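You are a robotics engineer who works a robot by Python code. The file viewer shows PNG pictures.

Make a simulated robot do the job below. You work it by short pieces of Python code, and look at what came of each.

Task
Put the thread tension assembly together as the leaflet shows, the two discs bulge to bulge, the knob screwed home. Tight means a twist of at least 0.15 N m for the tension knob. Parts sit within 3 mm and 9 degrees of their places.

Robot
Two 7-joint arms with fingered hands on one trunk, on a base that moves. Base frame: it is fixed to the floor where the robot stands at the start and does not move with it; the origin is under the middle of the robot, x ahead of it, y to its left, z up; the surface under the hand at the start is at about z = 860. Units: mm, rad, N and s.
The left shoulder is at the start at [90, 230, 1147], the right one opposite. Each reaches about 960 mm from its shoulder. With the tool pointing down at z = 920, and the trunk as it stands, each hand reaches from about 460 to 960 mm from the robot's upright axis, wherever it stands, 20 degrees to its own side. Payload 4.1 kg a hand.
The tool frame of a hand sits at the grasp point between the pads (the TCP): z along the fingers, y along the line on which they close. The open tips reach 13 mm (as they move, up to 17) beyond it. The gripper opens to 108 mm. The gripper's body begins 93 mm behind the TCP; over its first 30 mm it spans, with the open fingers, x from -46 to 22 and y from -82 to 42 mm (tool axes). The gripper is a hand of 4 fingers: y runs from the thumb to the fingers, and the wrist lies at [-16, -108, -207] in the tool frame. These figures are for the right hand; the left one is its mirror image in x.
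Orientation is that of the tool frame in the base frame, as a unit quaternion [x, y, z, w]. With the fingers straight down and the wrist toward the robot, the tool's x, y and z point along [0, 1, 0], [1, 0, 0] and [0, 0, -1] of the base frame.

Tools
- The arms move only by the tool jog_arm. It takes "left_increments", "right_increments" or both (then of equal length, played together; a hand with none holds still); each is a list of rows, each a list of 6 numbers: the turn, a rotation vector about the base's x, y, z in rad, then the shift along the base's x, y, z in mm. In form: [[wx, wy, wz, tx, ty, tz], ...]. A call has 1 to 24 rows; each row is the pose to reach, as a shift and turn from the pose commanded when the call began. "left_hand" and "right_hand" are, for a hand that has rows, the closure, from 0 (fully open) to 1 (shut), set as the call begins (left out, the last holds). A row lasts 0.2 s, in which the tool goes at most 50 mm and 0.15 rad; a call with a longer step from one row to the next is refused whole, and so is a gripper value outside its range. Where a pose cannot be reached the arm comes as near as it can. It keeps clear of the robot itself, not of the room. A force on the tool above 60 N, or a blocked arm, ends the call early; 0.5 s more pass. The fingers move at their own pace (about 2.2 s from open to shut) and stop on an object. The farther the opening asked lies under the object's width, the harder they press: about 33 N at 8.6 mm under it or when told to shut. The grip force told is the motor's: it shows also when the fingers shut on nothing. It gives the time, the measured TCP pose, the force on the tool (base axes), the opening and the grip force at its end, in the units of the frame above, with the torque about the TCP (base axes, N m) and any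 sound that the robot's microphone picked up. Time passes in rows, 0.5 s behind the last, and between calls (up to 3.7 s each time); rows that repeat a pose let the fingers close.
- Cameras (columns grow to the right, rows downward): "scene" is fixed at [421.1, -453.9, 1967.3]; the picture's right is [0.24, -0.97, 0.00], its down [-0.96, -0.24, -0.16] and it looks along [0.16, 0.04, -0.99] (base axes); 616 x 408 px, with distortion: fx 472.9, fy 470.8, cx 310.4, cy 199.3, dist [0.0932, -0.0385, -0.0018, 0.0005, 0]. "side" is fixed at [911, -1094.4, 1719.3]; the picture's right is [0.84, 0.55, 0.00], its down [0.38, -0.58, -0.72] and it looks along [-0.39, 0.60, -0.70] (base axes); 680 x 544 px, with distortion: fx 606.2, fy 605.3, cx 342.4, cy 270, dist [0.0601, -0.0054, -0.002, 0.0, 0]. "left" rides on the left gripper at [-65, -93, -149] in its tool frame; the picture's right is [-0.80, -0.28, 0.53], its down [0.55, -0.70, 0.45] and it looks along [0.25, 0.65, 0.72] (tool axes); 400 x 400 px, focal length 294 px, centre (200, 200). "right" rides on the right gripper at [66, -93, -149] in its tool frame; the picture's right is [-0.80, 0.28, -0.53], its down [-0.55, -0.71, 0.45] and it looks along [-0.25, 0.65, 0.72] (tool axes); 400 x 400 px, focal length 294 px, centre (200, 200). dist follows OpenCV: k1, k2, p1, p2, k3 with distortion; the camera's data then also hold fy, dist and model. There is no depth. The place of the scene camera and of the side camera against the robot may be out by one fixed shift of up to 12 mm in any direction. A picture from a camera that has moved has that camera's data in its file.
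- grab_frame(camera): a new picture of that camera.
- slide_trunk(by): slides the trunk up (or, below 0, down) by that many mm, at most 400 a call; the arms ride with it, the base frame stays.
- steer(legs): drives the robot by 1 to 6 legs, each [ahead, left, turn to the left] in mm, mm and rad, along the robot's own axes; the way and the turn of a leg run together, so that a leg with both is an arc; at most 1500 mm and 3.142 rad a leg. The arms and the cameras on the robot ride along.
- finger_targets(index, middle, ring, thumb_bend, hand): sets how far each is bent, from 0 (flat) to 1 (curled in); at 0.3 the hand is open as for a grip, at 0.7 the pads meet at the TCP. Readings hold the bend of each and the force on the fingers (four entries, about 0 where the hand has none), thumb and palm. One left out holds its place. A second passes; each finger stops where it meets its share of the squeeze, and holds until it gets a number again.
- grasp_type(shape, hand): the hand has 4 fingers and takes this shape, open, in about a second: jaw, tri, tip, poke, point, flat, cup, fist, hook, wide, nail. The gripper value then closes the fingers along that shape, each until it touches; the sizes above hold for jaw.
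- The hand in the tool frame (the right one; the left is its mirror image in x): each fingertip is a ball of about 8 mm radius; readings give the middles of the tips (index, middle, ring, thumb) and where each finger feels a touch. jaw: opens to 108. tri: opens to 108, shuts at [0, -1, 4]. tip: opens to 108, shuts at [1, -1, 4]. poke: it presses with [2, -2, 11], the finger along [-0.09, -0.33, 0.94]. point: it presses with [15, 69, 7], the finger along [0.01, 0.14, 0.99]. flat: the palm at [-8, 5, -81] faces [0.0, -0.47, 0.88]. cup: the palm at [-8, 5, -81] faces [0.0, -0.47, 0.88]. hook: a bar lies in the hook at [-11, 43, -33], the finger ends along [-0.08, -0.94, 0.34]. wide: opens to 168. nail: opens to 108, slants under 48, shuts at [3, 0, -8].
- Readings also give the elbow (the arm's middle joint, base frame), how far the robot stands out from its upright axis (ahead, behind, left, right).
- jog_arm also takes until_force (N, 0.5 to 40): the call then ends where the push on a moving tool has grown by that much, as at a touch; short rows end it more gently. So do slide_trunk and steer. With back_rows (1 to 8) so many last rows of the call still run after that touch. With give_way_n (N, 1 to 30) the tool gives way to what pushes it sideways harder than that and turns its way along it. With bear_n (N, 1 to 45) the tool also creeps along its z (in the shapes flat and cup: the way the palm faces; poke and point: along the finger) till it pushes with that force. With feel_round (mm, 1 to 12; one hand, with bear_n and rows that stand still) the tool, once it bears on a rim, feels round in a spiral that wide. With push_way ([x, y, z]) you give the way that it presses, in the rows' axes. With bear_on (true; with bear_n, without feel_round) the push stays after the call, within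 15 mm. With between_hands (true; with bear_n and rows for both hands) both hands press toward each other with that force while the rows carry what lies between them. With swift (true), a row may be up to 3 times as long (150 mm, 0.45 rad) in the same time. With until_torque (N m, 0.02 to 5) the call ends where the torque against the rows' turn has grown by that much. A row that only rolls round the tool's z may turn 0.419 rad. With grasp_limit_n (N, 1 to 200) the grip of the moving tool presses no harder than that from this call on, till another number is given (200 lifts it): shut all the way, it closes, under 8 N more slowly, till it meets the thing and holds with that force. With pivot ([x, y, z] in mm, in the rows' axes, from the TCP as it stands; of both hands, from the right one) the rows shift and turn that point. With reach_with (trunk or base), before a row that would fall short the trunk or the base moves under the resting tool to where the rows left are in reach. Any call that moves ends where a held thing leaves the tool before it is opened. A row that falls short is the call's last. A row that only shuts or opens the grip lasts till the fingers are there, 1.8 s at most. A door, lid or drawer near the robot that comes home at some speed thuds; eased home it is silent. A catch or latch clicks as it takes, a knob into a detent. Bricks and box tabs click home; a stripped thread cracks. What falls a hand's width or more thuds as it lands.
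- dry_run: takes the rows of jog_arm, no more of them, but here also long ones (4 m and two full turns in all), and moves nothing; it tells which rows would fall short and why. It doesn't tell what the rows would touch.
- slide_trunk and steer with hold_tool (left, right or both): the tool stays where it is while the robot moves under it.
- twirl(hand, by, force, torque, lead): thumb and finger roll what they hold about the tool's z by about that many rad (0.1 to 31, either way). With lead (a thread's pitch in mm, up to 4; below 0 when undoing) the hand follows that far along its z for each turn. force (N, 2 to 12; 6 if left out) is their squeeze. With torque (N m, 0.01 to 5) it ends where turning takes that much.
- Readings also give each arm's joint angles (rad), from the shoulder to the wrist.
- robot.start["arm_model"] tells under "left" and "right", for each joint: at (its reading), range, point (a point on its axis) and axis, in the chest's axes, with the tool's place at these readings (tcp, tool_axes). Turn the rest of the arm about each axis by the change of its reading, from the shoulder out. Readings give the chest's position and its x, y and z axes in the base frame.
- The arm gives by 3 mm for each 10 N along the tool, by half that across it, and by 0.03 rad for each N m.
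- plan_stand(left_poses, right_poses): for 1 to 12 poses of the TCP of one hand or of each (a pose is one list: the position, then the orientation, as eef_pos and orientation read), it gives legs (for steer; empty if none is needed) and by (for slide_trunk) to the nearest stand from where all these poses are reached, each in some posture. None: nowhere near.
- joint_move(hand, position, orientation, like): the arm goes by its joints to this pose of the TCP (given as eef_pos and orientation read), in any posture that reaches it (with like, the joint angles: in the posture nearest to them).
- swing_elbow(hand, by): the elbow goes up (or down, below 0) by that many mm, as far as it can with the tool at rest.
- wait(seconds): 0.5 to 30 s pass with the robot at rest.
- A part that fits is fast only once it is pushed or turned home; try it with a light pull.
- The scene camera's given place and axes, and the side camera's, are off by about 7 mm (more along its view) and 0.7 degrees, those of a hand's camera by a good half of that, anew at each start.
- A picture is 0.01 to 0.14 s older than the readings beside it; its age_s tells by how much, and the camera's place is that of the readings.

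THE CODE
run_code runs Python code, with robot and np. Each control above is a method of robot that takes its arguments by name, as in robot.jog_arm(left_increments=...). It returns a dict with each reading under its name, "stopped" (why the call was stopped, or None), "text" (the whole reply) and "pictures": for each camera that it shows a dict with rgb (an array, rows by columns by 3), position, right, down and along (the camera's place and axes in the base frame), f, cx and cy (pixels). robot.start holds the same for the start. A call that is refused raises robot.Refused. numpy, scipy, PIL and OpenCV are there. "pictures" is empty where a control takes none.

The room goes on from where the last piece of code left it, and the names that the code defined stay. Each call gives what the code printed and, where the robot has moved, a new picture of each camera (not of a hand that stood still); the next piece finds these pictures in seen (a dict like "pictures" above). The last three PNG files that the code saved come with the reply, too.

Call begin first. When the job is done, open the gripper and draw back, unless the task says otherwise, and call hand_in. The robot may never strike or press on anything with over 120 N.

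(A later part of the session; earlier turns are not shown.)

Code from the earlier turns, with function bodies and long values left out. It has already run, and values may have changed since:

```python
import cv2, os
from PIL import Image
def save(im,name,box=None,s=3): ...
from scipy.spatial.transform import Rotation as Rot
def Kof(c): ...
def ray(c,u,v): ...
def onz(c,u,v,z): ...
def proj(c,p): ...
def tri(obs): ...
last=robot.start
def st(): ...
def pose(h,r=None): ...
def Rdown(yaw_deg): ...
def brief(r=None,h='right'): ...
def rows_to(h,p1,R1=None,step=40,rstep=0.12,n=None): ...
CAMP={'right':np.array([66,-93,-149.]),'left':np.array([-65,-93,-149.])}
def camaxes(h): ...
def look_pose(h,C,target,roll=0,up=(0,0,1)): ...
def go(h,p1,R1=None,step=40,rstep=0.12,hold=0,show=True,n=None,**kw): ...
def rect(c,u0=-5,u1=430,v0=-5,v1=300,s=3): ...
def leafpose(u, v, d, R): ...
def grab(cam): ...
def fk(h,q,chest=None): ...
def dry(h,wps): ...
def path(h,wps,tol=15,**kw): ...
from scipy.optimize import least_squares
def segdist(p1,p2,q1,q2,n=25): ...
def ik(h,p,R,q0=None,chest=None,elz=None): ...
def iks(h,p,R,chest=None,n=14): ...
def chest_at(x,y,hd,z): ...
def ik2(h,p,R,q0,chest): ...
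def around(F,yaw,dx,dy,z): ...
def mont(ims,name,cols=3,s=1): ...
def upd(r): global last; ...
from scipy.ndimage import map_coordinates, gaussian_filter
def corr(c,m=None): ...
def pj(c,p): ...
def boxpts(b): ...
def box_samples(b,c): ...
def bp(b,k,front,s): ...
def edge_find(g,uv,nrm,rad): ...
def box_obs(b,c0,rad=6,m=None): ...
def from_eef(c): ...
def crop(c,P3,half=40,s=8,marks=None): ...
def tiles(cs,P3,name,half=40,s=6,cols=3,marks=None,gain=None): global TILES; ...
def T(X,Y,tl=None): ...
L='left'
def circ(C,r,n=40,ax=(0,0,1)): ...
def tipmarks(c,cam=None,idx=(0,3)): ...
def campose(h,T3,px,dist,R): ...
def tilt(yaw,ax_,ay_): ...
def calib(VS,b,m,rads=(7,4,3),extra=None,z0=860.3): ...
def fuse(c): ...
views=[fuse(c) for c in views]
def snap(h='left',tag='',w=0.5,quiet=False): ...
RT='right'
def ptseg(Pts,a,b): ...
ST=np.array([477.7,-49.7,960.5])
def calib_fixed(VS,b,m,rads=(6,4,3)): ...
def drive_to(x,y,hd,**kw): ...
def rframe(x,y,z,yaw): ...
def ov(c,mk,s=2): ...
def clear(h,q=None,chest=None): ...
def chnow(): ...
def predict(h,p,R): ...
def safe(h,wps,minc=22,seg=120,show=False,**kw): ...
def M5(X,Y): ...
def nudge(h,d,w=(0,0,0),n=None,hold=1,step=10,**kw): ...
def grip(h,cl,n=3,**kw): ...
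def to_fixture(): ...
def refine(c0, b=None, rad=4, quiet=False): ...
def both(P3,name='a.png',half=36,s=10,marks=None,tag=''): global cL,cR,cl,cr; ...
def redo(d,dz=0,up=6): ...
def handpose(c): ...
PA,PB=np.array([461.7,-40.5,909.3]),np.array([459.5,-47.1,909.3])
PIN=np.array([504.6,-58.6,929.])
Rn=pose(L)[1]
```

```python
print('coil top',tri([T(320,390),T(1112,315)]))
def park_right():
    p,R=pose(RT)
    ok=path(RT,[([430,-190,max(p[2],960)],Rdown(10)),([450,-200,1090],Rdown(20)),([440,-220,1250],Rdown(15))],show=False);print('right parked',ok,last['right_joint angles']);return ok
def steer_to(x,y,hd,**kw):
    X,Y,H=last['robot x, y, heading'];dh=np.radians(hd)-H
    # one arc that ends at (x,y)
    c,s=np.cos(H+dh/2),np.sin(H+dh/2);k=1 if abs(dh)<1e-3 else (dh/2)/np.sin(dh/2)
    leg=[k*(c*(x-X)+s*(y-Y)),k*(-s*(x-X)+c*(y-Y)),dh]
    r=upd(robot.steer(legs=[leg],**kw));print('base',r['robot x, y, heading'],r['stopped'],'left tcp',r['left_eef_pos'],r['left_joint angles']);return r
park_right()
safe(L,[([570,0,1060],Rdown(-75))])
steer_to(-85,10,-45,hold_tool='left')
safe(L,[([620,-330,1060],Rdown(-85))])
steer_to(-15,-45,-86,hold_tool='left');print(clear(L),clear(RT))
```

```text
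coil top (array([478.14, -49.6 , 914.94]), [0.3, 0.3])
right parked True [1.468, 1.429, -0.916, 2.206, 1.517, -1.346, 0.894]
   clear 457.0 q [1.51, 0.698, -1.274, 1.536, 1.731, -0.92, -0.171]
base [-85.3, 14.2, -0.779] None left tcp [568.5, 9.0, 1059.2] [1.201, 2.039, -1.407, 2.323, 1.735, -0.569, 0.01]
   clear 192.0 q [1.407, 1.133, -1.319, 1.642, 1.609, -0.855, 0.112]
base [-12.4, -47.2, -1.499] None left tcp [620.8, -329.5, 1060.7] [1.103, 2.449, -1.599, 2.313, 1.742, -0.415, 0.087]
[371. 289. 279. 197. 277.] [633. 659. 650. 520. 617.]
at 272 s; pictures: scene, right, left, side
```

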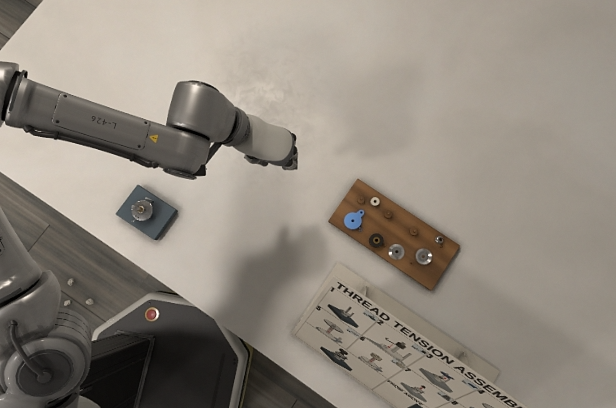

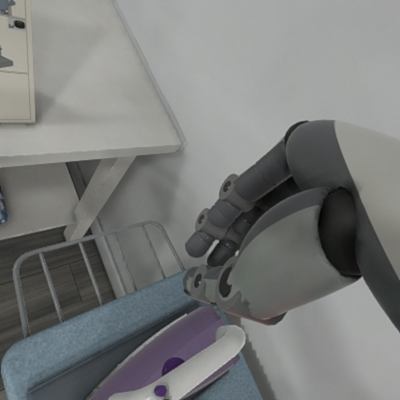

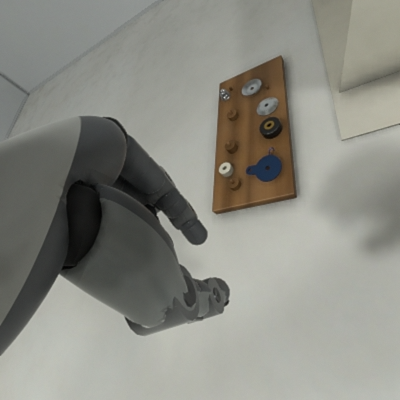

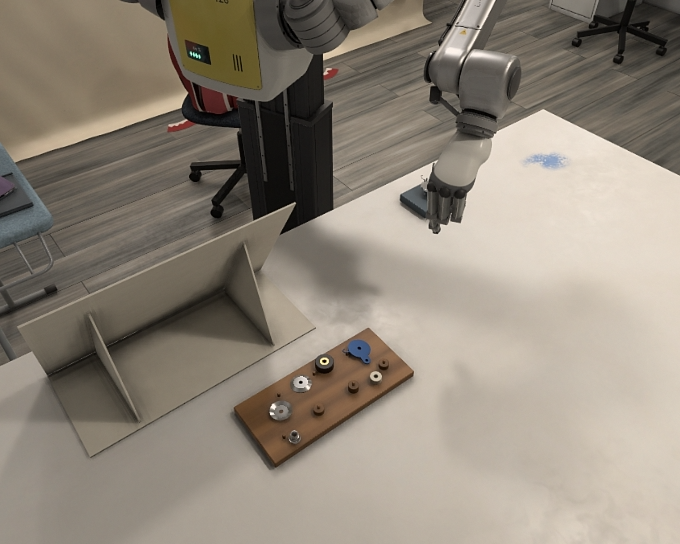

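```python
r=upd(robot.grasp_type(shape='nail',hand=L));print(r['left_opening'],r['left_fingertips'])
n0=len(views)
safe(L,[([630,-400,960],Rdown(-90))])
for clo in (0.5,0.56,0.62,0.7):
    grip(L,clo,n=3);print(last['left_fingertips']);snap(tag='nail',quiet=True)
mont([crop(c,c['tcp'],70,3,tipmarks(c)) for c in views[n0:]],'a.png',4)
n1=len(views)
BL=np.array([577.7,-514.6,874.])
for p,yaw in [([640,-440,915],-95),([650,-520,925],-140),([600,-480,925],-75)]:
    if not safe(L,[(p,Rdown(yaw))]): break
    snap(tag='blue')
tiles(views[n1:],BL+[2,-5,0],'b.png',62,4,3)
```

```text
99.9 [[-0.3, 60.2, 3.0], [9.1, -4.5, -49.8], [27.0, -7.1, -58.2], [7.7, -60.7, 2.6]]
   clear 190.0 q [1.002, 2.126, -1.744, 2.145, 1.321, -0.175, 0.38]
   grip 0.5 open 54.3 gf 0.1 ff [0.0, 0.1, 0.1, 0.0, 0.0, 0.1] tips [0.4, 35.6, -4.5] [2.9, -36.7, -5.9] F [-0.8, 0.8, 0.1]
[[0.4, 35.6, -4.5], [9.2, -3.9, -50.9], [27.0, -7.2, -59.6], [2.9, -36.7, -5.9]]
   grip 0.56 open 48.3 gf 0.1 ff [0.1, 0.1, 0.0, 0.0, 0.1, 0.1] tips [0.8, 30.9, -7.1] [2.0, -32.0, -8.9] F [0.7, 0.0, 0.8]
[[0.8, 30.9, -7.1], [9.2, -3.9, -50.9], [27.0, -7.2, -59.6], [2.0, -32.0, -8.9]]
   grip 0.62 open 40.9 gf 0.1 ff [0.1, 0.0, 0.0, 0.1, 0.0, 0.0] tips [-0.9, 28.8, -7.7] [0.3, -29.2, -8.7] F [-0.3, 0.7, -0.3]
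[[-0.9, 28.8, -7.7], [9.2, -3.9, -50.9], [27.0, -7.2, -59.6], [0.3, -29.2, -8.7]]
   grip 0.7 open 31.9 gf 0.0 ff [0.0, 0.1, 0.1, 0.0, 0.0, 0.0] tips [-1.0, 23.7, -7.9] [1.0, -24.8, -9.1] F [0.1, 0.4, 0.9]
[[-1.0, 23.7, -7.9], [9.2, -3.9, -50.9], [27.0, -7.2, -59.6], [1.0, -24.8, -9.1]]
   clear 188.0 q [0.963, 1.958, -1.723, 1.998, 1.527, -0.122, 0.134]
85 left blue tcp [ 641.03 -440.3   914.55] reading-fused [-0.13 -1.7   0.35]
   clear 201.0 q [1.065, 1.635, -1.501, 1.333, 2.594, -0.953, -1.454]
86 left blue tcp [ 649.61 -518.96  926.11] reading-fused [ 0.49 -0.34  0.29]
   clear 105.0 q [0.913, 1.902, -1.712, 2.054, 0.384, -0.342, 1.546]
87 left blue tcp [ 600.35 -480.16  925.31] reading-fused [ 0.15 -0.44  0.99]
at 296 s; pictures: scene, left, side, a.png, b.png
```

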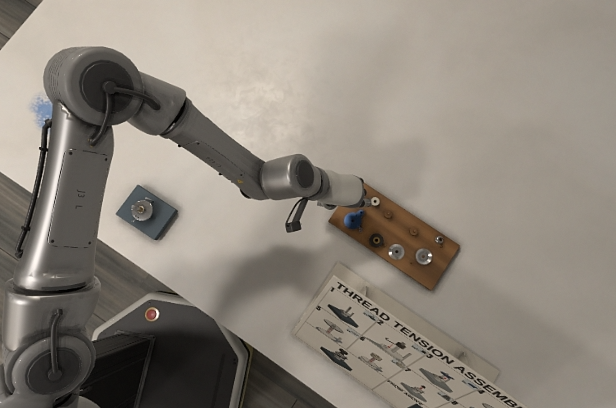

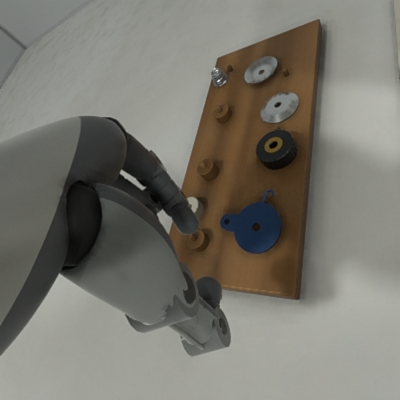

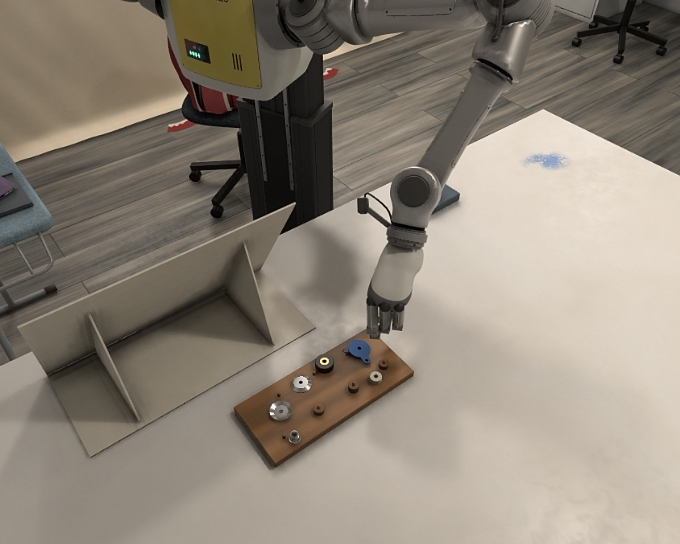

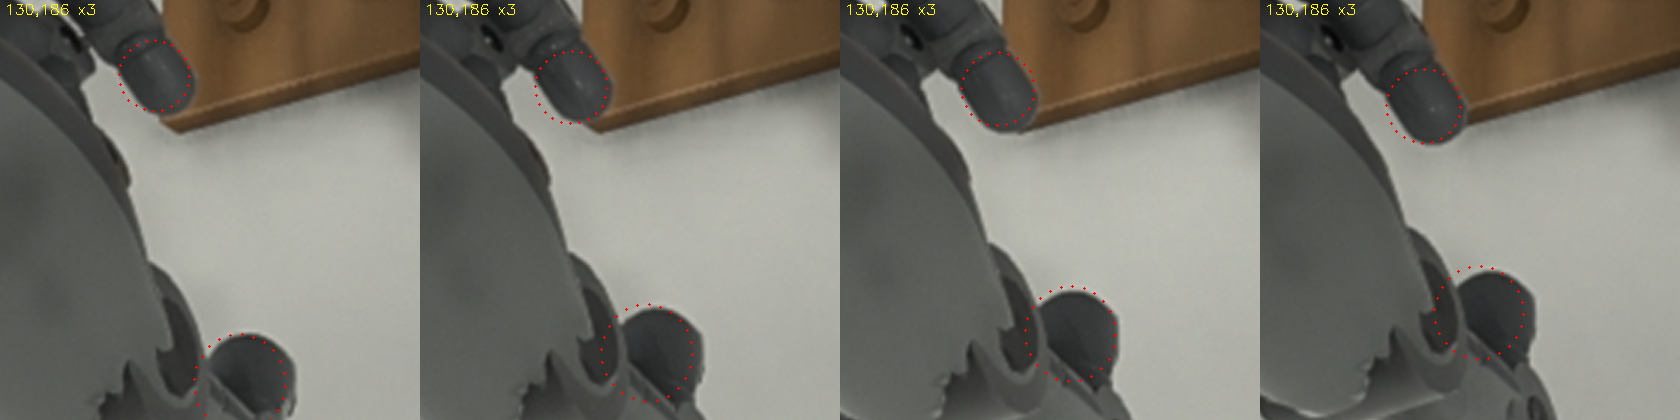

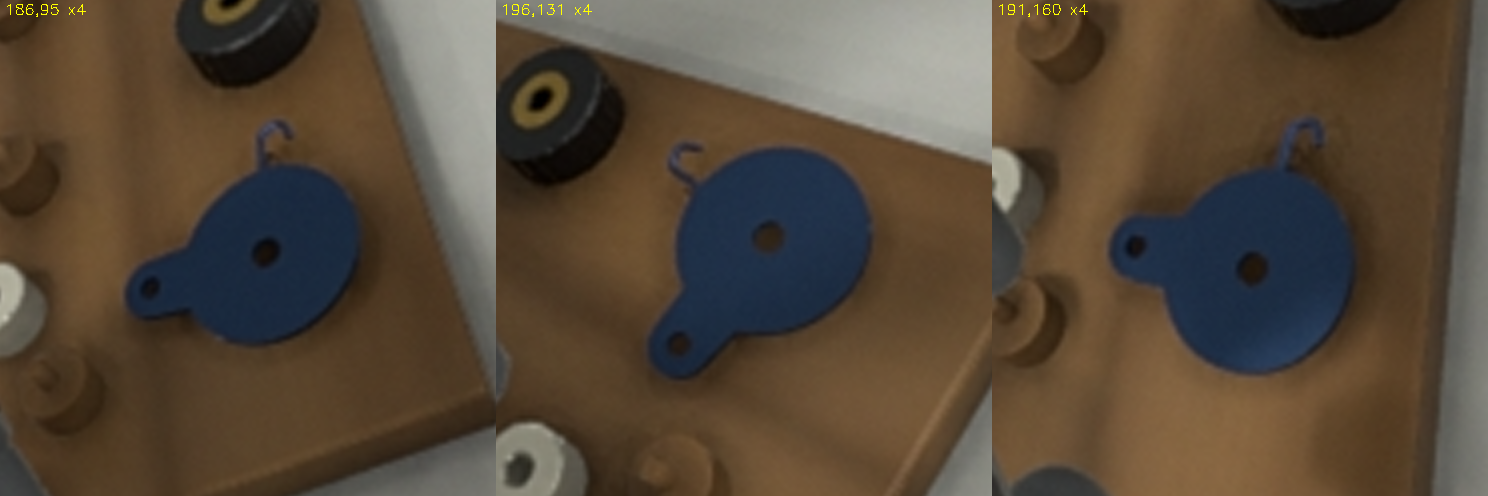

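```python
def blue_contour(c,P3,rad=70):
    im=c['rgb'].astype(float);g=gaussian_filter((im[...,2]-im[...,0])/(im.sum(2)+30),0.5)
    up=cv2.resize(g,None,fx=4,fy=4,interpolation=cv2.INTER_CUBIC)
    uv=proj(corr(c),P3);mask=(up>0.0).astype(np.uint8)
    mm=np.zeros_like(mask);cv2.circle(mm,(int(uv[0]*4),int(uv[1]*4)),rad*4,1,-1)
    cs,_=cv2.findContours(mask*mm,cv2.RETR_LIST,cv2.CHAIN_APPROX_NONE)
    cs=sorted(cs,key=len,reverse=True)
    return [(k[:,0,:].astype(float)+.5)/4-.5 for k in cs[:3]]
def plate_sd(xy,Rr,w):
    d1=np.linalg.norm(xy,axis=1)-Rr
    px=np.clip(xy[:,0],0,28.5);d2=np.hypot(xy[:,0]-px,xy[:,1])-w
    return np.minimum(d1,d2)
def to_plane(c,uv,x):
    Rm=Rot.from_euler('z',x[5]).as_matrix();Rm=Rot.from_rotvec([x[3],x[4],0]).as_matrix()@Rm
    r=((uv-[c['cx'],c['cy']])/c['f']);d=r[:,:1]*c['right']+r[:,1:]*c['down']+c['along']
    t=((x[:3]-c['position'])@Rm[:,2])/(d@Rm[:,2]);return ((c['position']+d*t[:,None]-x[:3])@Rm)[:,:2]
BV=[views[i] for i in (28,29,30,85,86,87)]
CT=[blue_contour(c,BL)[0][::6] for c in BV]
def resb(x):
    out=[]
    for i,(c0,uv) in enumerate(zip(BV,CT)):
        c=corr(c0);c['position']=c['position']+x[8+3*i:11+3*i]*.5
        xy=to_plane(c,uv,x);d=plate_sd(xy,x[6],x[7]);d[(xy[:,1]<-17)&(abs(xy[:,0]+2)<9)]=0;out.append(d/.5)
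    return np.concatenate(out+[x[8:]])
s=least_squares(resb,np.r_[BL,0,0,np.radians(-32),20,7,np.zeros(3*len(BV))],loss='soft_l1')
xb=s.x;print(xb[:3],np.degrees(xb[3:6]),xb[6:8],np.std(s.fun)*.5,xb[8:].reshape(-1,3)*.5)
tiles(views[85:88],BL+[-12,-22,0],'b.png',22,11,3,gain=0.7)
```

```text
[ 577.39 -515.39  871.91] [ -6.59   6.98 -30.94] [20.53  7.34] 0.2611231941330875 [[-0.6  -0.31  2.85]
 [-0.01 -0.92 -0.46]
 [ 0.41 -1.55 -1.29]
 [ 0.05  1.92  0.08]
 [ 1.98  0.53  0.43]
 [-1.14  0.44 -0.09]]
at 296 s; pictures: b.png
```

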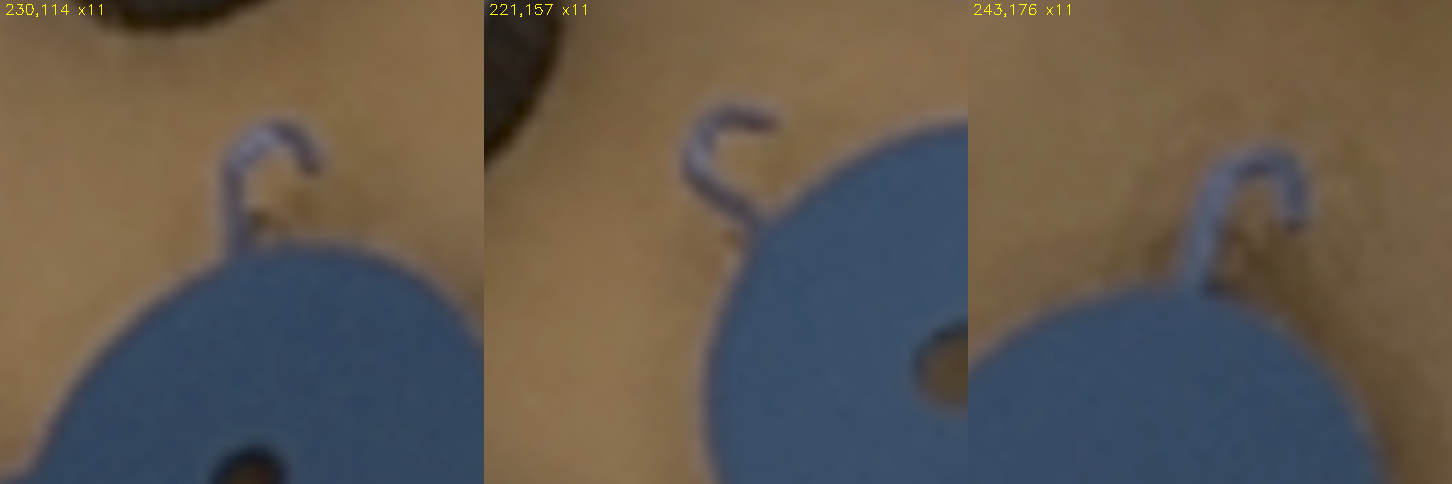

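```python
def fitplate(cs,x0,zprior=None,sig=0.5,quiet=False):
    CT=[blue_contour(c,x0[:3])[0][::5] for c in cs]
    def f(x):
        out=[]
        for c0,uv in zip(cs,CT):
            xy=to_plane(corr(c0),uv,x);d=plate_sd(xy,20.4,7.25);d[(xy[:,1]<-17)&(abs(xy[:,0]+2)<9)]=0;out.append(d/.5)
        if zprior: out.append([(x[2]-zprior)/sig*3])
        return np.concatenate(out)
    x=np.array(x0,float)
    for fs in (3,1,.5): s=least_squares(f,x,loss='cauchy',f_scale=fs);x=s.x
    if not quiet: print('plate',x[:3],'tilt',np.degrees(x[3:5]),'yaw',round(np.degrees(x[5]),1),'med',round(np.median(abs(s.fun))*.5,2))
    return x
def platemarks(x):
    Rm=Rot.from_rotvec([x[3],x[4],0])*Rot.from_euler('z',x[5])
    return [x[:3]+Rm.apply(circ([0,0,0],20.4,50)),x[:3]+Rm.apply(circ([28.5,0,0],7.25,20)),x[:3],x[:3]+Rm.apply([28.5,0,0])]
x0=np.r_[577.5,-515,877,xb[3:6]]
for c in BV: fitplate([c],x0,877)
grip(L,0.565)
YB=-85
safe(L,[([578.5,-513,900],Rdown(YB))])
c=snap(tag='blue');xp=fitplate([c],x0,877);print('in tool',c['R'].inv().apply(xp[:3]-c['tcp']),last['left_fingertips'],last['left_opening'])
Image.fromarray(crop(c,xp[:3]+[0,0,10],80,6,platemarks(xp)+tipmarks(c))).save('a.png')
```

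```text
plate [ 576.99 -511.77  876.98] tilt [-3.31  8.97] yaw -31.4 med 0.15
plate [ 576.52 -513.14  876.98] tilt [-5.53  8.46] yaw -30.7 med 0.06
plate [ 576.75 -513.16  876.98] tilt [-4.6   9.23] yaw -31.1 med 0.04
plate [ 577.12 -512.75  876.97] tilt [-5.07  7.97] yaw -31.4 med 0.16
plate [ 574.99 -516.29  870.69] tilt [-7.77  7.75] yaw -31.2 med 0.07
plate [ 576.93 -513.37  876.88] tilt [-6.09  8.85] yaw -30.8 med 0.12
   grip 0.565 open 44.9 gf 0.0 ff [0.0, 0.0, 0.1, 0.0, 0.0, 0.0] tips [0.5, 31.1, -6.2] [2.1, -31.3, -9.1] F [0.5, -0.7, 0.1]
   clear 95.0 q [0.925, 1.794, -1.719, 1.976, 0.415, -0.264, 1.398]
88 left blue tcp [ 578.14 -511.93  898.33] reading-fused [ 0.06 -0.57 -0.03]
plate [ 567.07 -495.03  906.67] tilt [ 3.01 15.  ] yaw -37.4 med 0.43
in tool [ -9.6  -17.83  -8.23] [[0.5, 31.1, -6.2], [9.2, -3.9, -50.9], [27.0, -7.2, -59.6], [2.1, -31.3, -9.1]] 44.9
at 298 s; pictures: scene, left, side, a.png
```

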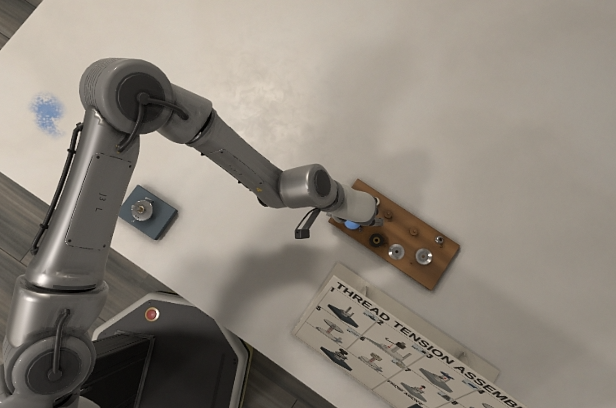

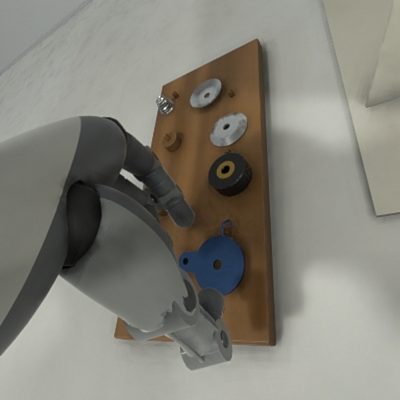

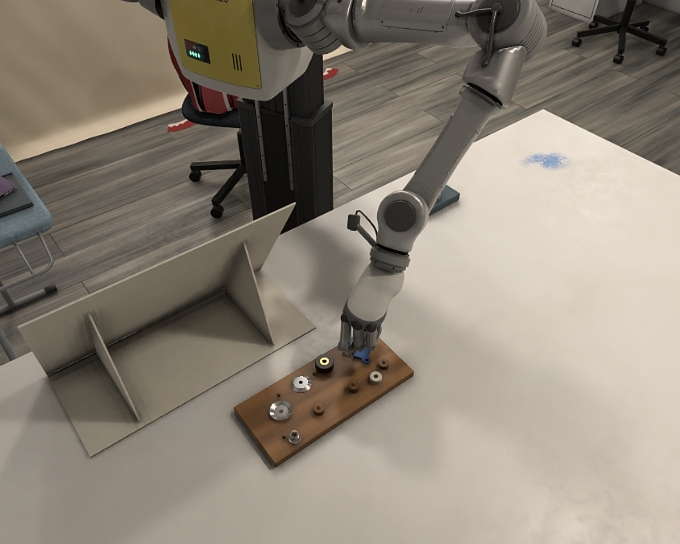

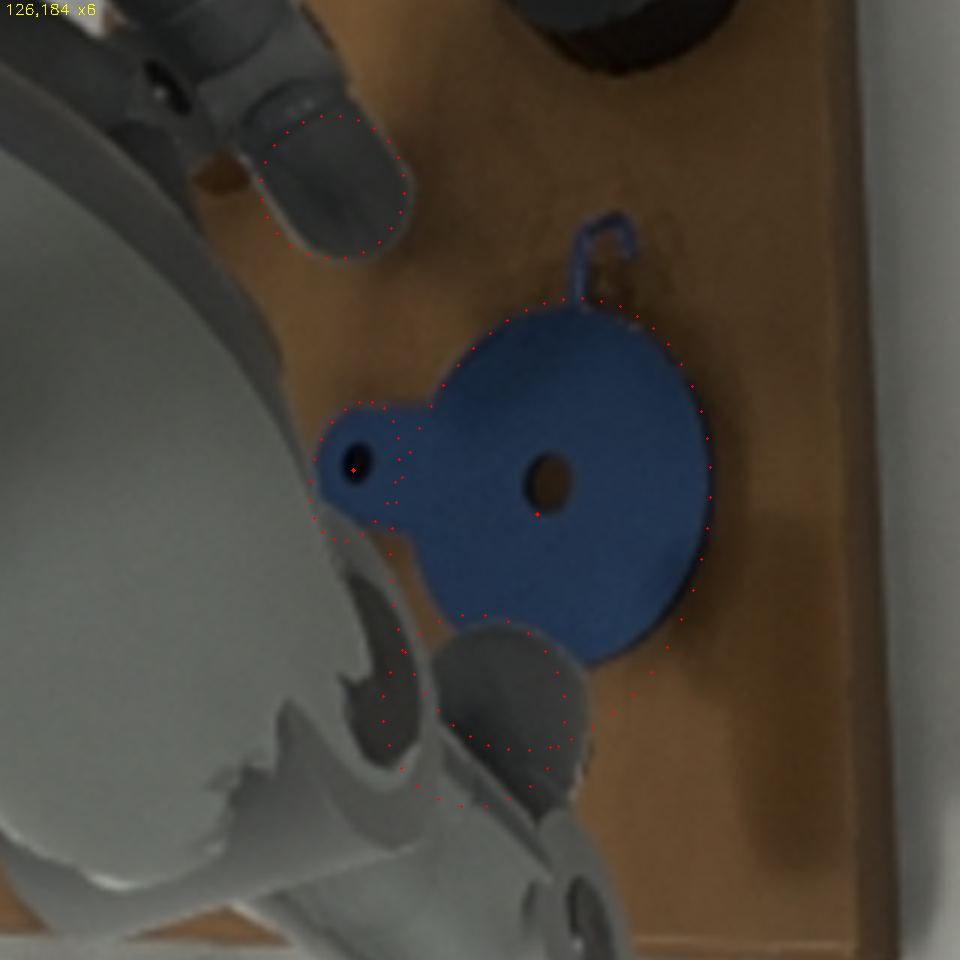

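```python
def blue_contour(c,P3,rad=75):
    im=c['rgb'].astype(float);g=gaussian_filter((im[...,2]-im[...,0])/(im.sum(2)+30),0.5)
    up=cv2.resize(g,None,fx=4,fy=4,interpolation=cv2.INTER_CUBIC)
    uv=proj(corr(c),P3);mask=(up>0.085).astype(np.uint8)
    mm=np.zeros_like(mask);cv2.circle(mm,(int(uv[0]*4),int(uv[1]*4)),rad*4,1,-1)
    cs,_=cv2.findContours(mask*mm,cv2.RETR_LIST,cv2.CHAIN_APPROX_NONE)
    cs=sorted(cs,key=len,reverse=True)
    return [(k[:,0,:].astype(float)+.5)/4-.5 for k in cs[:3]]
h=onz(corr(c),216.9,264.25,877.5);print(h,'in tool',c['R'].inv().apply(h-c['tcp']))
ctr=(h+[576.7,-512.9,877.5])/2
d=(ctr-c['R'].apply([0.3,-0.5,0])-c['tcp'])*[1,1,0];print(d)
nudge(L,d+[0,0,-10],step=4,until_force=2)
r=nudge(L,[0,0,-18],step=1.5,hold=0,until_force=2);brief(h=L);print(last.get('left_touch'))
c=snap(tag='blue');print(last['left_mean force'],last['left_fingertips'],last.get('left_touch'))
Image.fromarray(crop(c,c['tcp'],80,6,platemarks(np.r_[ctr,np.radians([-5.5,8.5,-31])])+tipmarks(c))).save('a.png')
```

```text
[ 577.62 -512.36  877.5 ] in tool [-0.48  0.47 20.83]
[-1.24 -1.23 -0.  ]
   >> stopped in row 11 (left hand): the force on the tool changed by as much as was asked; the commanded pose now lies on the row's line, as far along as the tool got
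t=302.1 stop=stopped in row 11 (left hand): the force on the tool changed by as much as was asked; the commanded pose now lies on the row's line, as far along as the tool got p=[ 576.2 -513.9  874.9] yaw=-85.0 z=[-0.006, 0.002, -1.0] F=[0.0, 0.7, -0.6] T=[-0.03, 0.03, 0.03] open=48.4 gf=0.1 ff=[0.2, 0.0, 0.0, 0.0, 0.0, 0.0] elbow=[608.5, -138.6, 1298.1]
None
89 left blue tcp [ 576.67 -513.17  875.57] reading-fused [-0.47 -0.73 -0.57]
[-0.09, 0.05, 0.04] [[0.0, 30.4, -8.7], [9.2, -3.9, -50.9], [27.0, -7.2, -59.6], [2.1, -31.3, -9.1]] None
at 303 s; pictures: scene, left, side, a.png
```

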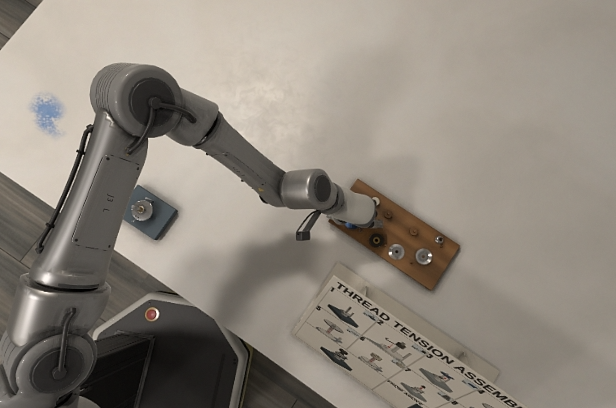

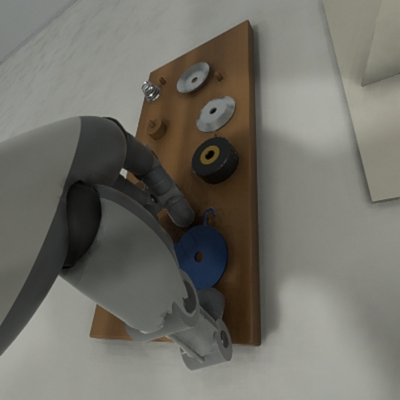

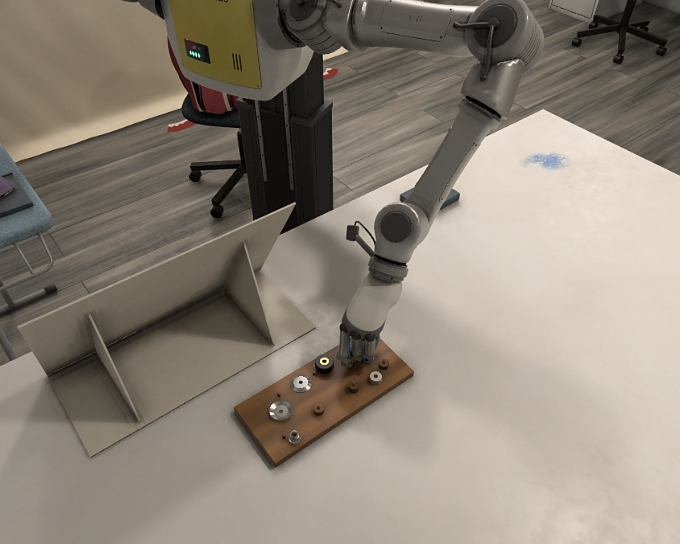

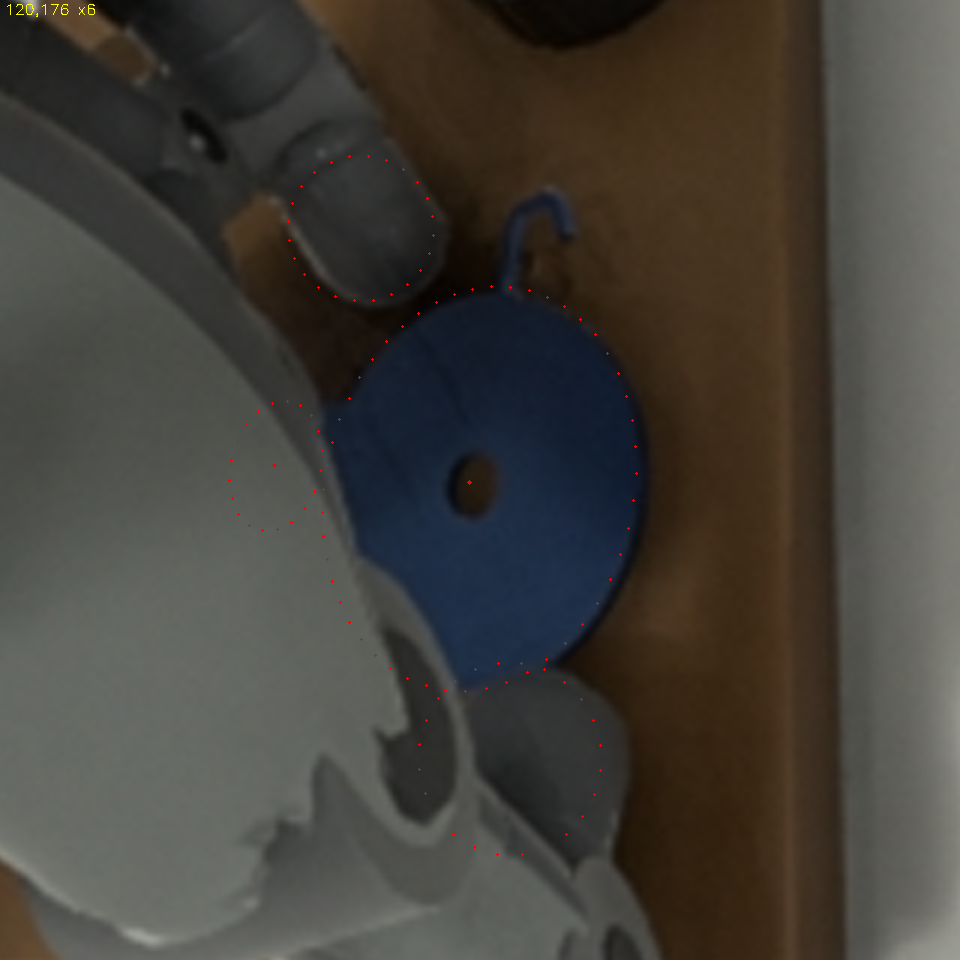

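```python
Z6=[0.]*6
r=upd(robot.jog_arm(left_increments=[Z6]*4,bear_n=3));brief(h=L);print(last.get('left_touch'))
r=upd(robot.jog_arm(left_increments=[Z6]*8,bear_n=3,left_hand=1.0,grasp_limit_n=5));brief(h=L);print(last.get('left_touch'),last['left_fingertips'])
c1=snap(tag='blue')
nudge(L,[0,0,16],step=4);brief(h=L);print(last.get('left_touch'),last['left_fingertips'])
c2=snap(tag='blue')
mont([crop(c,c['tcp'],70,5) for c in (c1,c2)],'a.png',2)
```

```text
t=303.7 stop=None p=[ 576.1 -514.3  875. ] yaw=-85.0 z=[-0.006, -0.0, -1.0] F=[-0.8, -1.9, 4.1] T=[-0.06, 0.02, -0.01] open=47.4 gf=0.1 ff=[3.3, 0.0, 0.0, 0.0, 0.1, 0.0] elbow=[608.5, -137.7, 1297.8]
[[-3.8, 29.2, 0.9], None, None, None]
t=306.2 stop=None p=[ 576.8 -513.3  874. ] yaw=-84.8 z=[-0.004, 0.002, -1.0] F=[0.2, 0.3, 3.6] T=[-0.02, 0.0, 0.0] open=33.5 gf=5.0 ff=[5.7, 0.1, 0.1, 0.1, 5.6, 0.0] elbow=[608.5, -137.7, 1297.8]
[[-2.3, 18.1, -4.8], None, None, [1.1, -21.4, 0.0]] [[-1.3, 22.6, -8.4], [9.1, -2.8, -62.3], [26.6, -5.9, -70.5], [1.3, -25.6, -9.5]]
90 left blue tcp [ 576.43 -513.47  874.38] reading-fused [ 0.37  0.07 -0.38]
t=308.0 stop=None p=[ 577.3 -512.5  889.1] yaw=-85.0 z=[-0.006, 0.002, -1.0] F=[-0.3, 0.7, -0.8] T=[-0.05, -0.04, -0.02] open=33.1 gf=3.6 ff=[2.3, 0.0, 0.1, 0.0, 2.5, 0.0] elbow=[607.5, -137.2, 1309.8]
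[[-1.8, 16.8, -6.2], None, None, [2.3, -21.4, -1.5]] [[-0.6, 23.3, -7.2], [8.8, -3.4, -58.1], [27.0, -6.7, -65.7], [1.3, -25.6, -9.5]]
91 left blue tcp [ 577.54 -512.75  889.48] reading-fused [-0.14  0.35 -0.38]
at 309 s; pictures: scene, left, side, a.png
```

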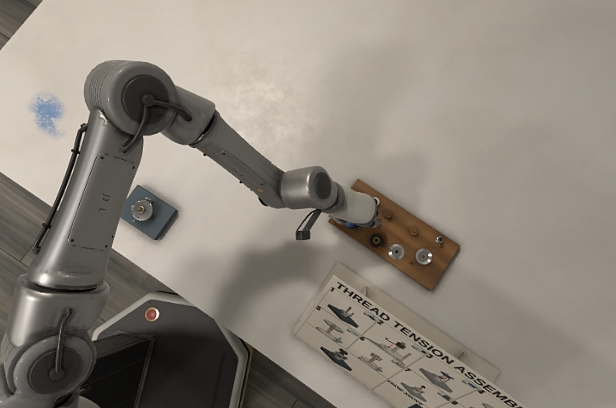

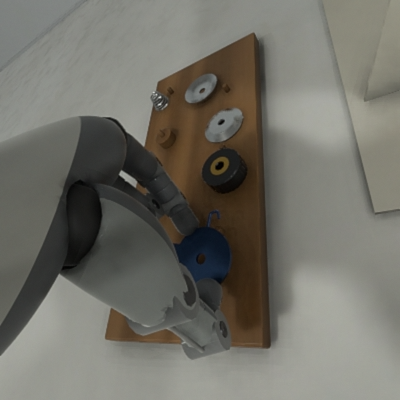

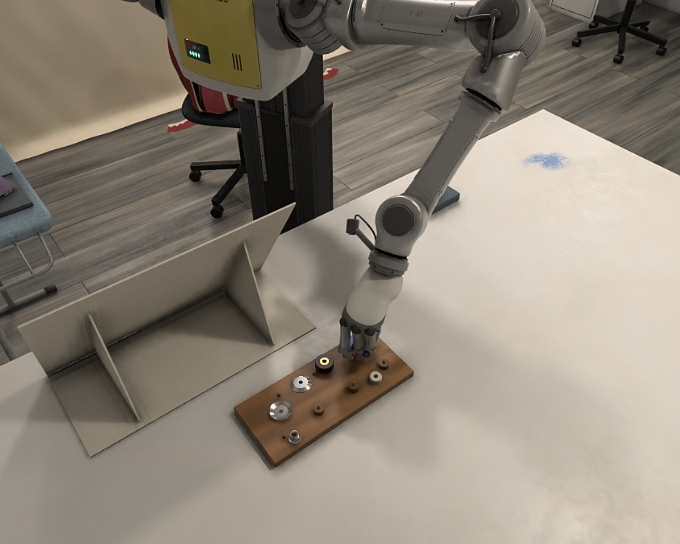

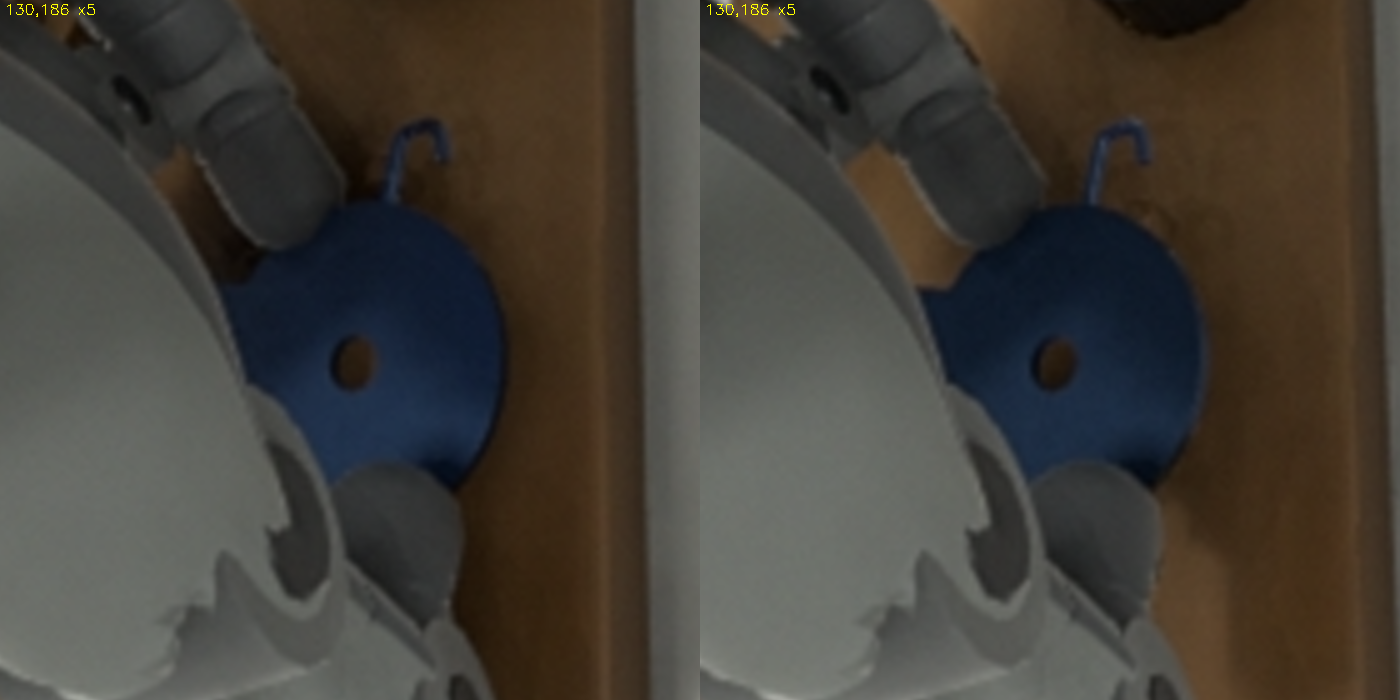

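```python
for i in range(3):
    upd(robot.wait(seconds=1.5));print(last['left_finger forces'],last['left_gripper_force'],last.get('left_touch'))
c3=snap(tag='blue')
xh=np.r_[c3['tcp']+[0,0,3],np.radians([-5.5,8.5,-31])]
for c in (c2,c3): xx=fitplate([c],xh,c['tcp'][2]+3.5,sig=1)
mont([crop(c,c['tcp'],70,5,platemarks(xx)) for c in (c2,c3)],'a.png',2)
```

```text
[2.3, 0.0, 0.0, 0.0, 2.5, 0.0] 3.3 [[-1.9, 17.5, -6.1], None, None, [2.0, -22.4, -0.6]]
[2.5, 0.1, 0.1, 0.0, 2.6, 0.0] 2.9 [[-2.5, 16.1, -7.0], None, None, [2.6, -22.2, 0.7]]
[2.5, 0.0, 0.1, 0.1, 2.6, 0.1] 3.1 [[-2.2, 16.2, -6.9], None, None, [2.1, -22.0, -0.2]]
92 left blue tcp [ 577.49 -512.75  889.38] reading-fused [-0.19  0.35 -0.38]
plate [ 577.16 -512.31  891.89] tilt [10.38 -2.19] yaw 228.0 med 0.99
plate [ 576.85 -511.8   891.51] tilt [ 17.68 -24.55] yaw -12.1 med 0.73
at 314 s; pictures: scene, side, a.png
```

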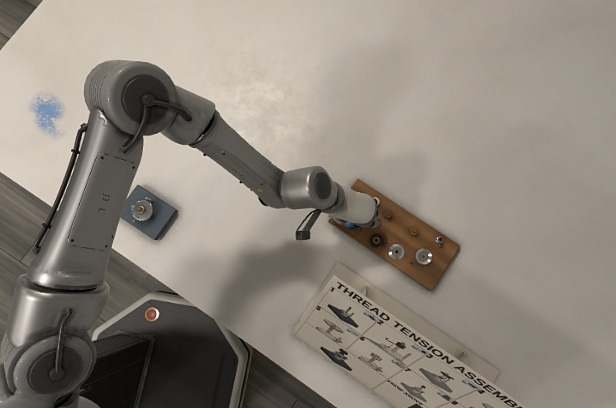

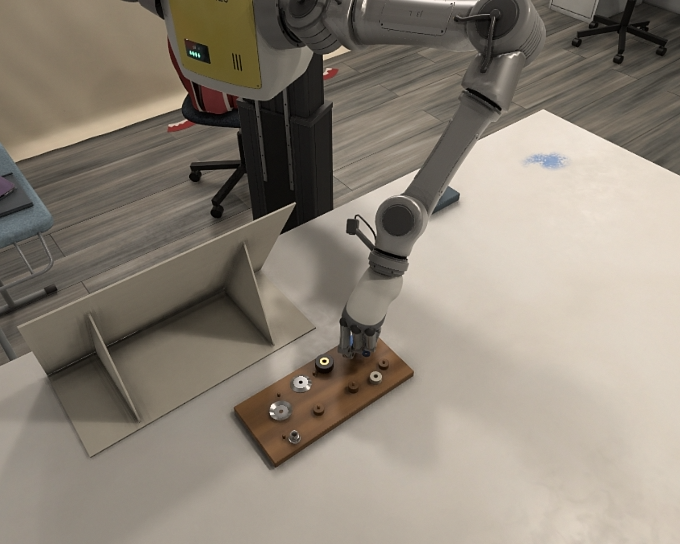

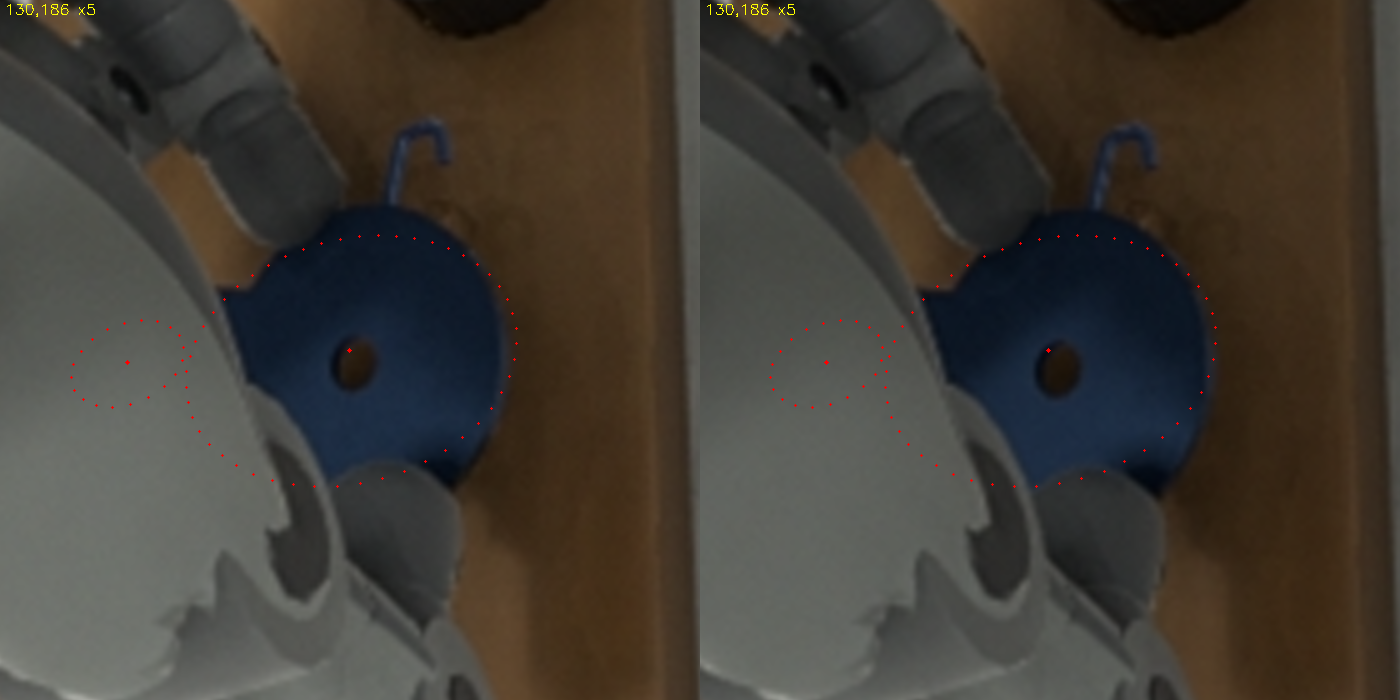

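```python
def held():
    t=last.get('left_touch');f=last['left_finger forces'];print('   held?',f,t);return t is not None and f[0]>0.8 and f[4]>0.8
def to_fixture(yaw=-75):
    p,R=pose(L);hs=[]
    if not safe(L,[(p+[0,0,45],None)],step=10) or not held(): return False
    if not safe(L,[([620,-430,980],Rdown(-90)),([610,-330,1000],Rdown(-85))],step=25) or not held(): return False
    hs.append(snap(tag='carry',quiet=True))
    steer_to(-85,10,-45,hold_tool='left')
    if not held(): return False
    if not safe(L,[([600,-200,1010],Rdown(-80)),([580,0,1010],Rdown(yaw))],step=25) or not held(): return False
    steer_to(-130,45,0,hold_tool='left')
    hs.append(snap(tag='carry',quiet=True))
    mont([crop(c,c['tcp'],70,4) for c in hs],'carry.png',2)
    return held()
to_fixture()
```

```text
clear 85.0 q [1.023, 1.848, -1.73, 2.044, 0.654, -0.318, 1.187]
   held? [2.6, 0.0, 0.0, 0.0, 2.7, 0.0] [[-2.4, 16.6, -7.4], None, None, [2.4, -21.7, -0.3]]
   clear 192.0 q [1.009, 2.351, -1.81, 2.337, 1.093, -0.176, 0.602]
   held? [2.6, 0.0, 0.0, 0.0, 2.6, 0.0] [[-2.0, 17.6, -6.4], None, None, [1.5, -22.8, 0.3]]
base [-88.1, 13.3, -0.807] None left tcp [597.7, -348.0, 1000.1] [1.381, 1.131, -1.456, 1.693, 1.524, -0.702, 0.194]
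   held? [2.5, 0.0, 0.0, 0.0, 2.7, 0.1] [[-1.7, 16.8, -6.7], None, None, [1.9, -21.9, -0.2]]
   clear 457.0 q [1.105, 1.995, -1.475, 2.29, 1.595, -0.447, 0.059]
   held? [2.5, 0.0, 0.0, 0.0, 2.5, 0.0] [[-1.8, 16.8, -6.8], None, None, [1.7, -22.1, -0.2]]
base [-122.8, 44.4, -0.0] None left tcp [583.3, -4.2, 1009.3] [1.525, 0.613, -1.395, 1.461, 1.752, -0.815, -0.206]
   held? [2.3, 0.0, 0.1, 0.0, 2.4, 0.0] [[-2.0, 17.2, -6.6], None, None, [2.0, -22.2, 0.4]]
at 338 s; pictures: scene, right, left, side, carry.png
```

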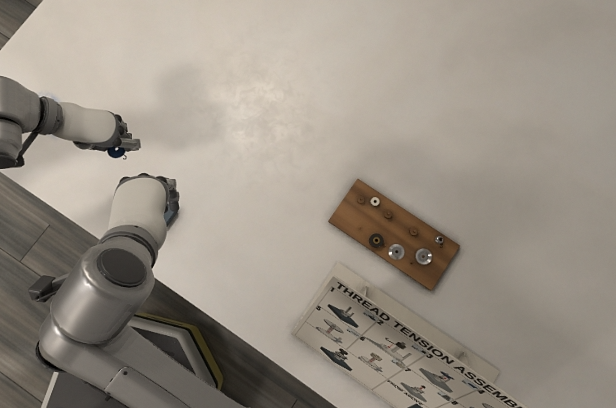

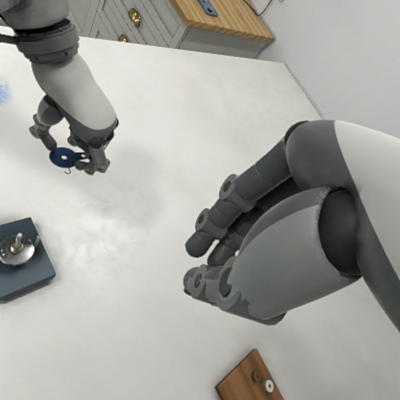

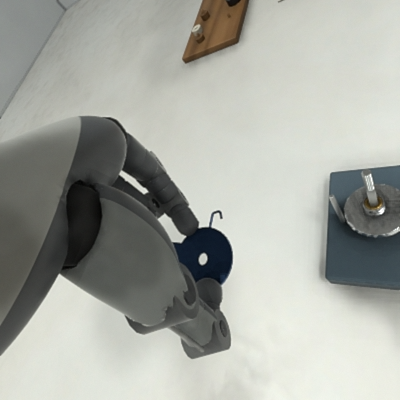

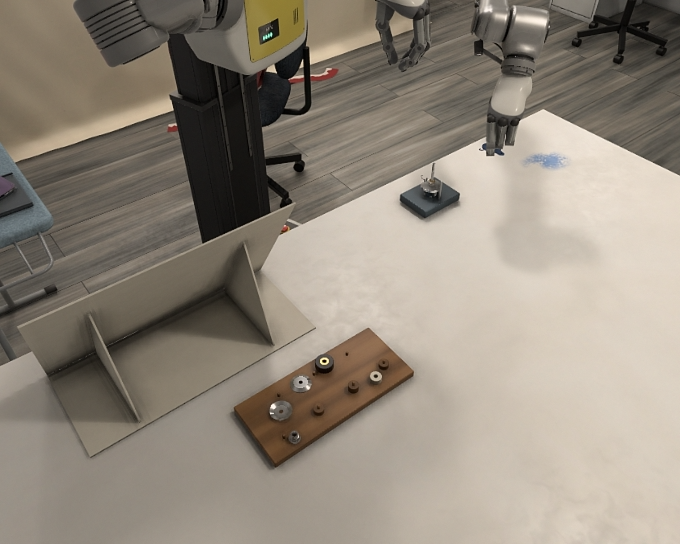

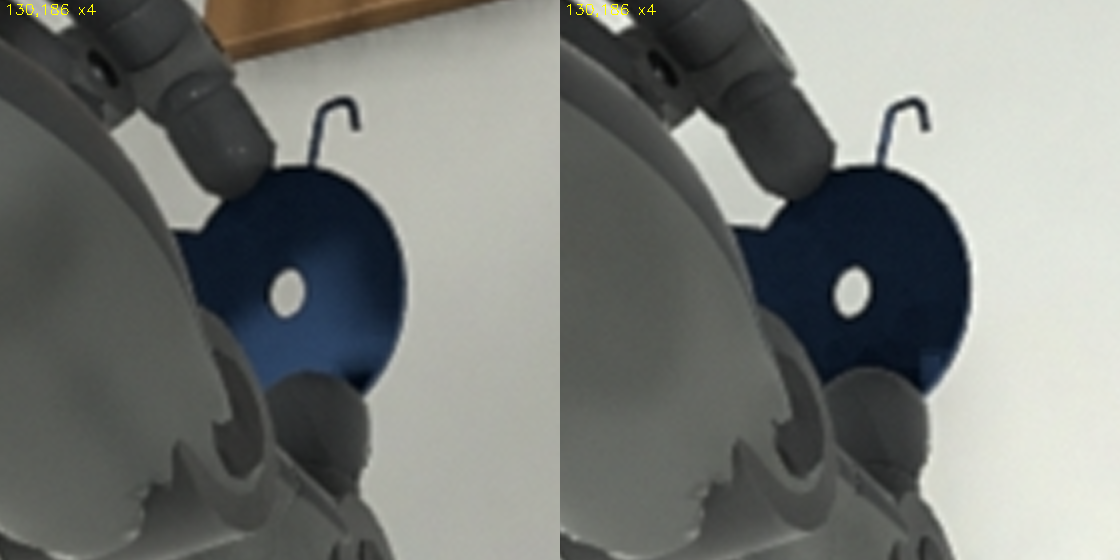

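```python
OB3=campose(RT,ST-[0,0,5],(115,115),215,tilt(10,0,0));print(OB3[0],OB3[0]+OB3[1].apply(CAMP[RT]))
def observe(ob=None):
    ob=ob or OB3
    ok=path(RT,[([450,-200,1090],Rdown(15)),ob],show=False);print('observer',ok,clear(RT).min(),last['right_joint angles']);return ok
observe()
YP=-85+12.4
safe(L,[(ST+[0,0,40],Rdown(YP)),(ST+[0,0,15],Rdown(YP))],step=15)
both(ST+[3,-3,12],half=60,s=6,marks=[ST,PIN])
```

```text
[ 434.1  -152.47  955.55] [ 331.05 -103.62 1104.55]
observer True 154.0 [0.953, 1.178, -1.218, 2.382, 0.614, -1.272, 1.363]
   clear 379.0 q [1.522, 0.637, -1.534, 1.841, 1.325, -0.688, 0.36]
tcp [478.03 -48.26 975.89] meanF [0.42, -0.41, -0.28] touch [[-2.2, 16.6, -6.8], None, None, [2.4, -22.3, -0.3]]
   refine left 40 edges, shift [-0.26 -0.42 -0.24] rms 0.13
   refine right 37 edges, shift [-0.09  0.13 -0.03] rms 0.09
at 345 s; pictures: scene, right, left, side, a.png
```

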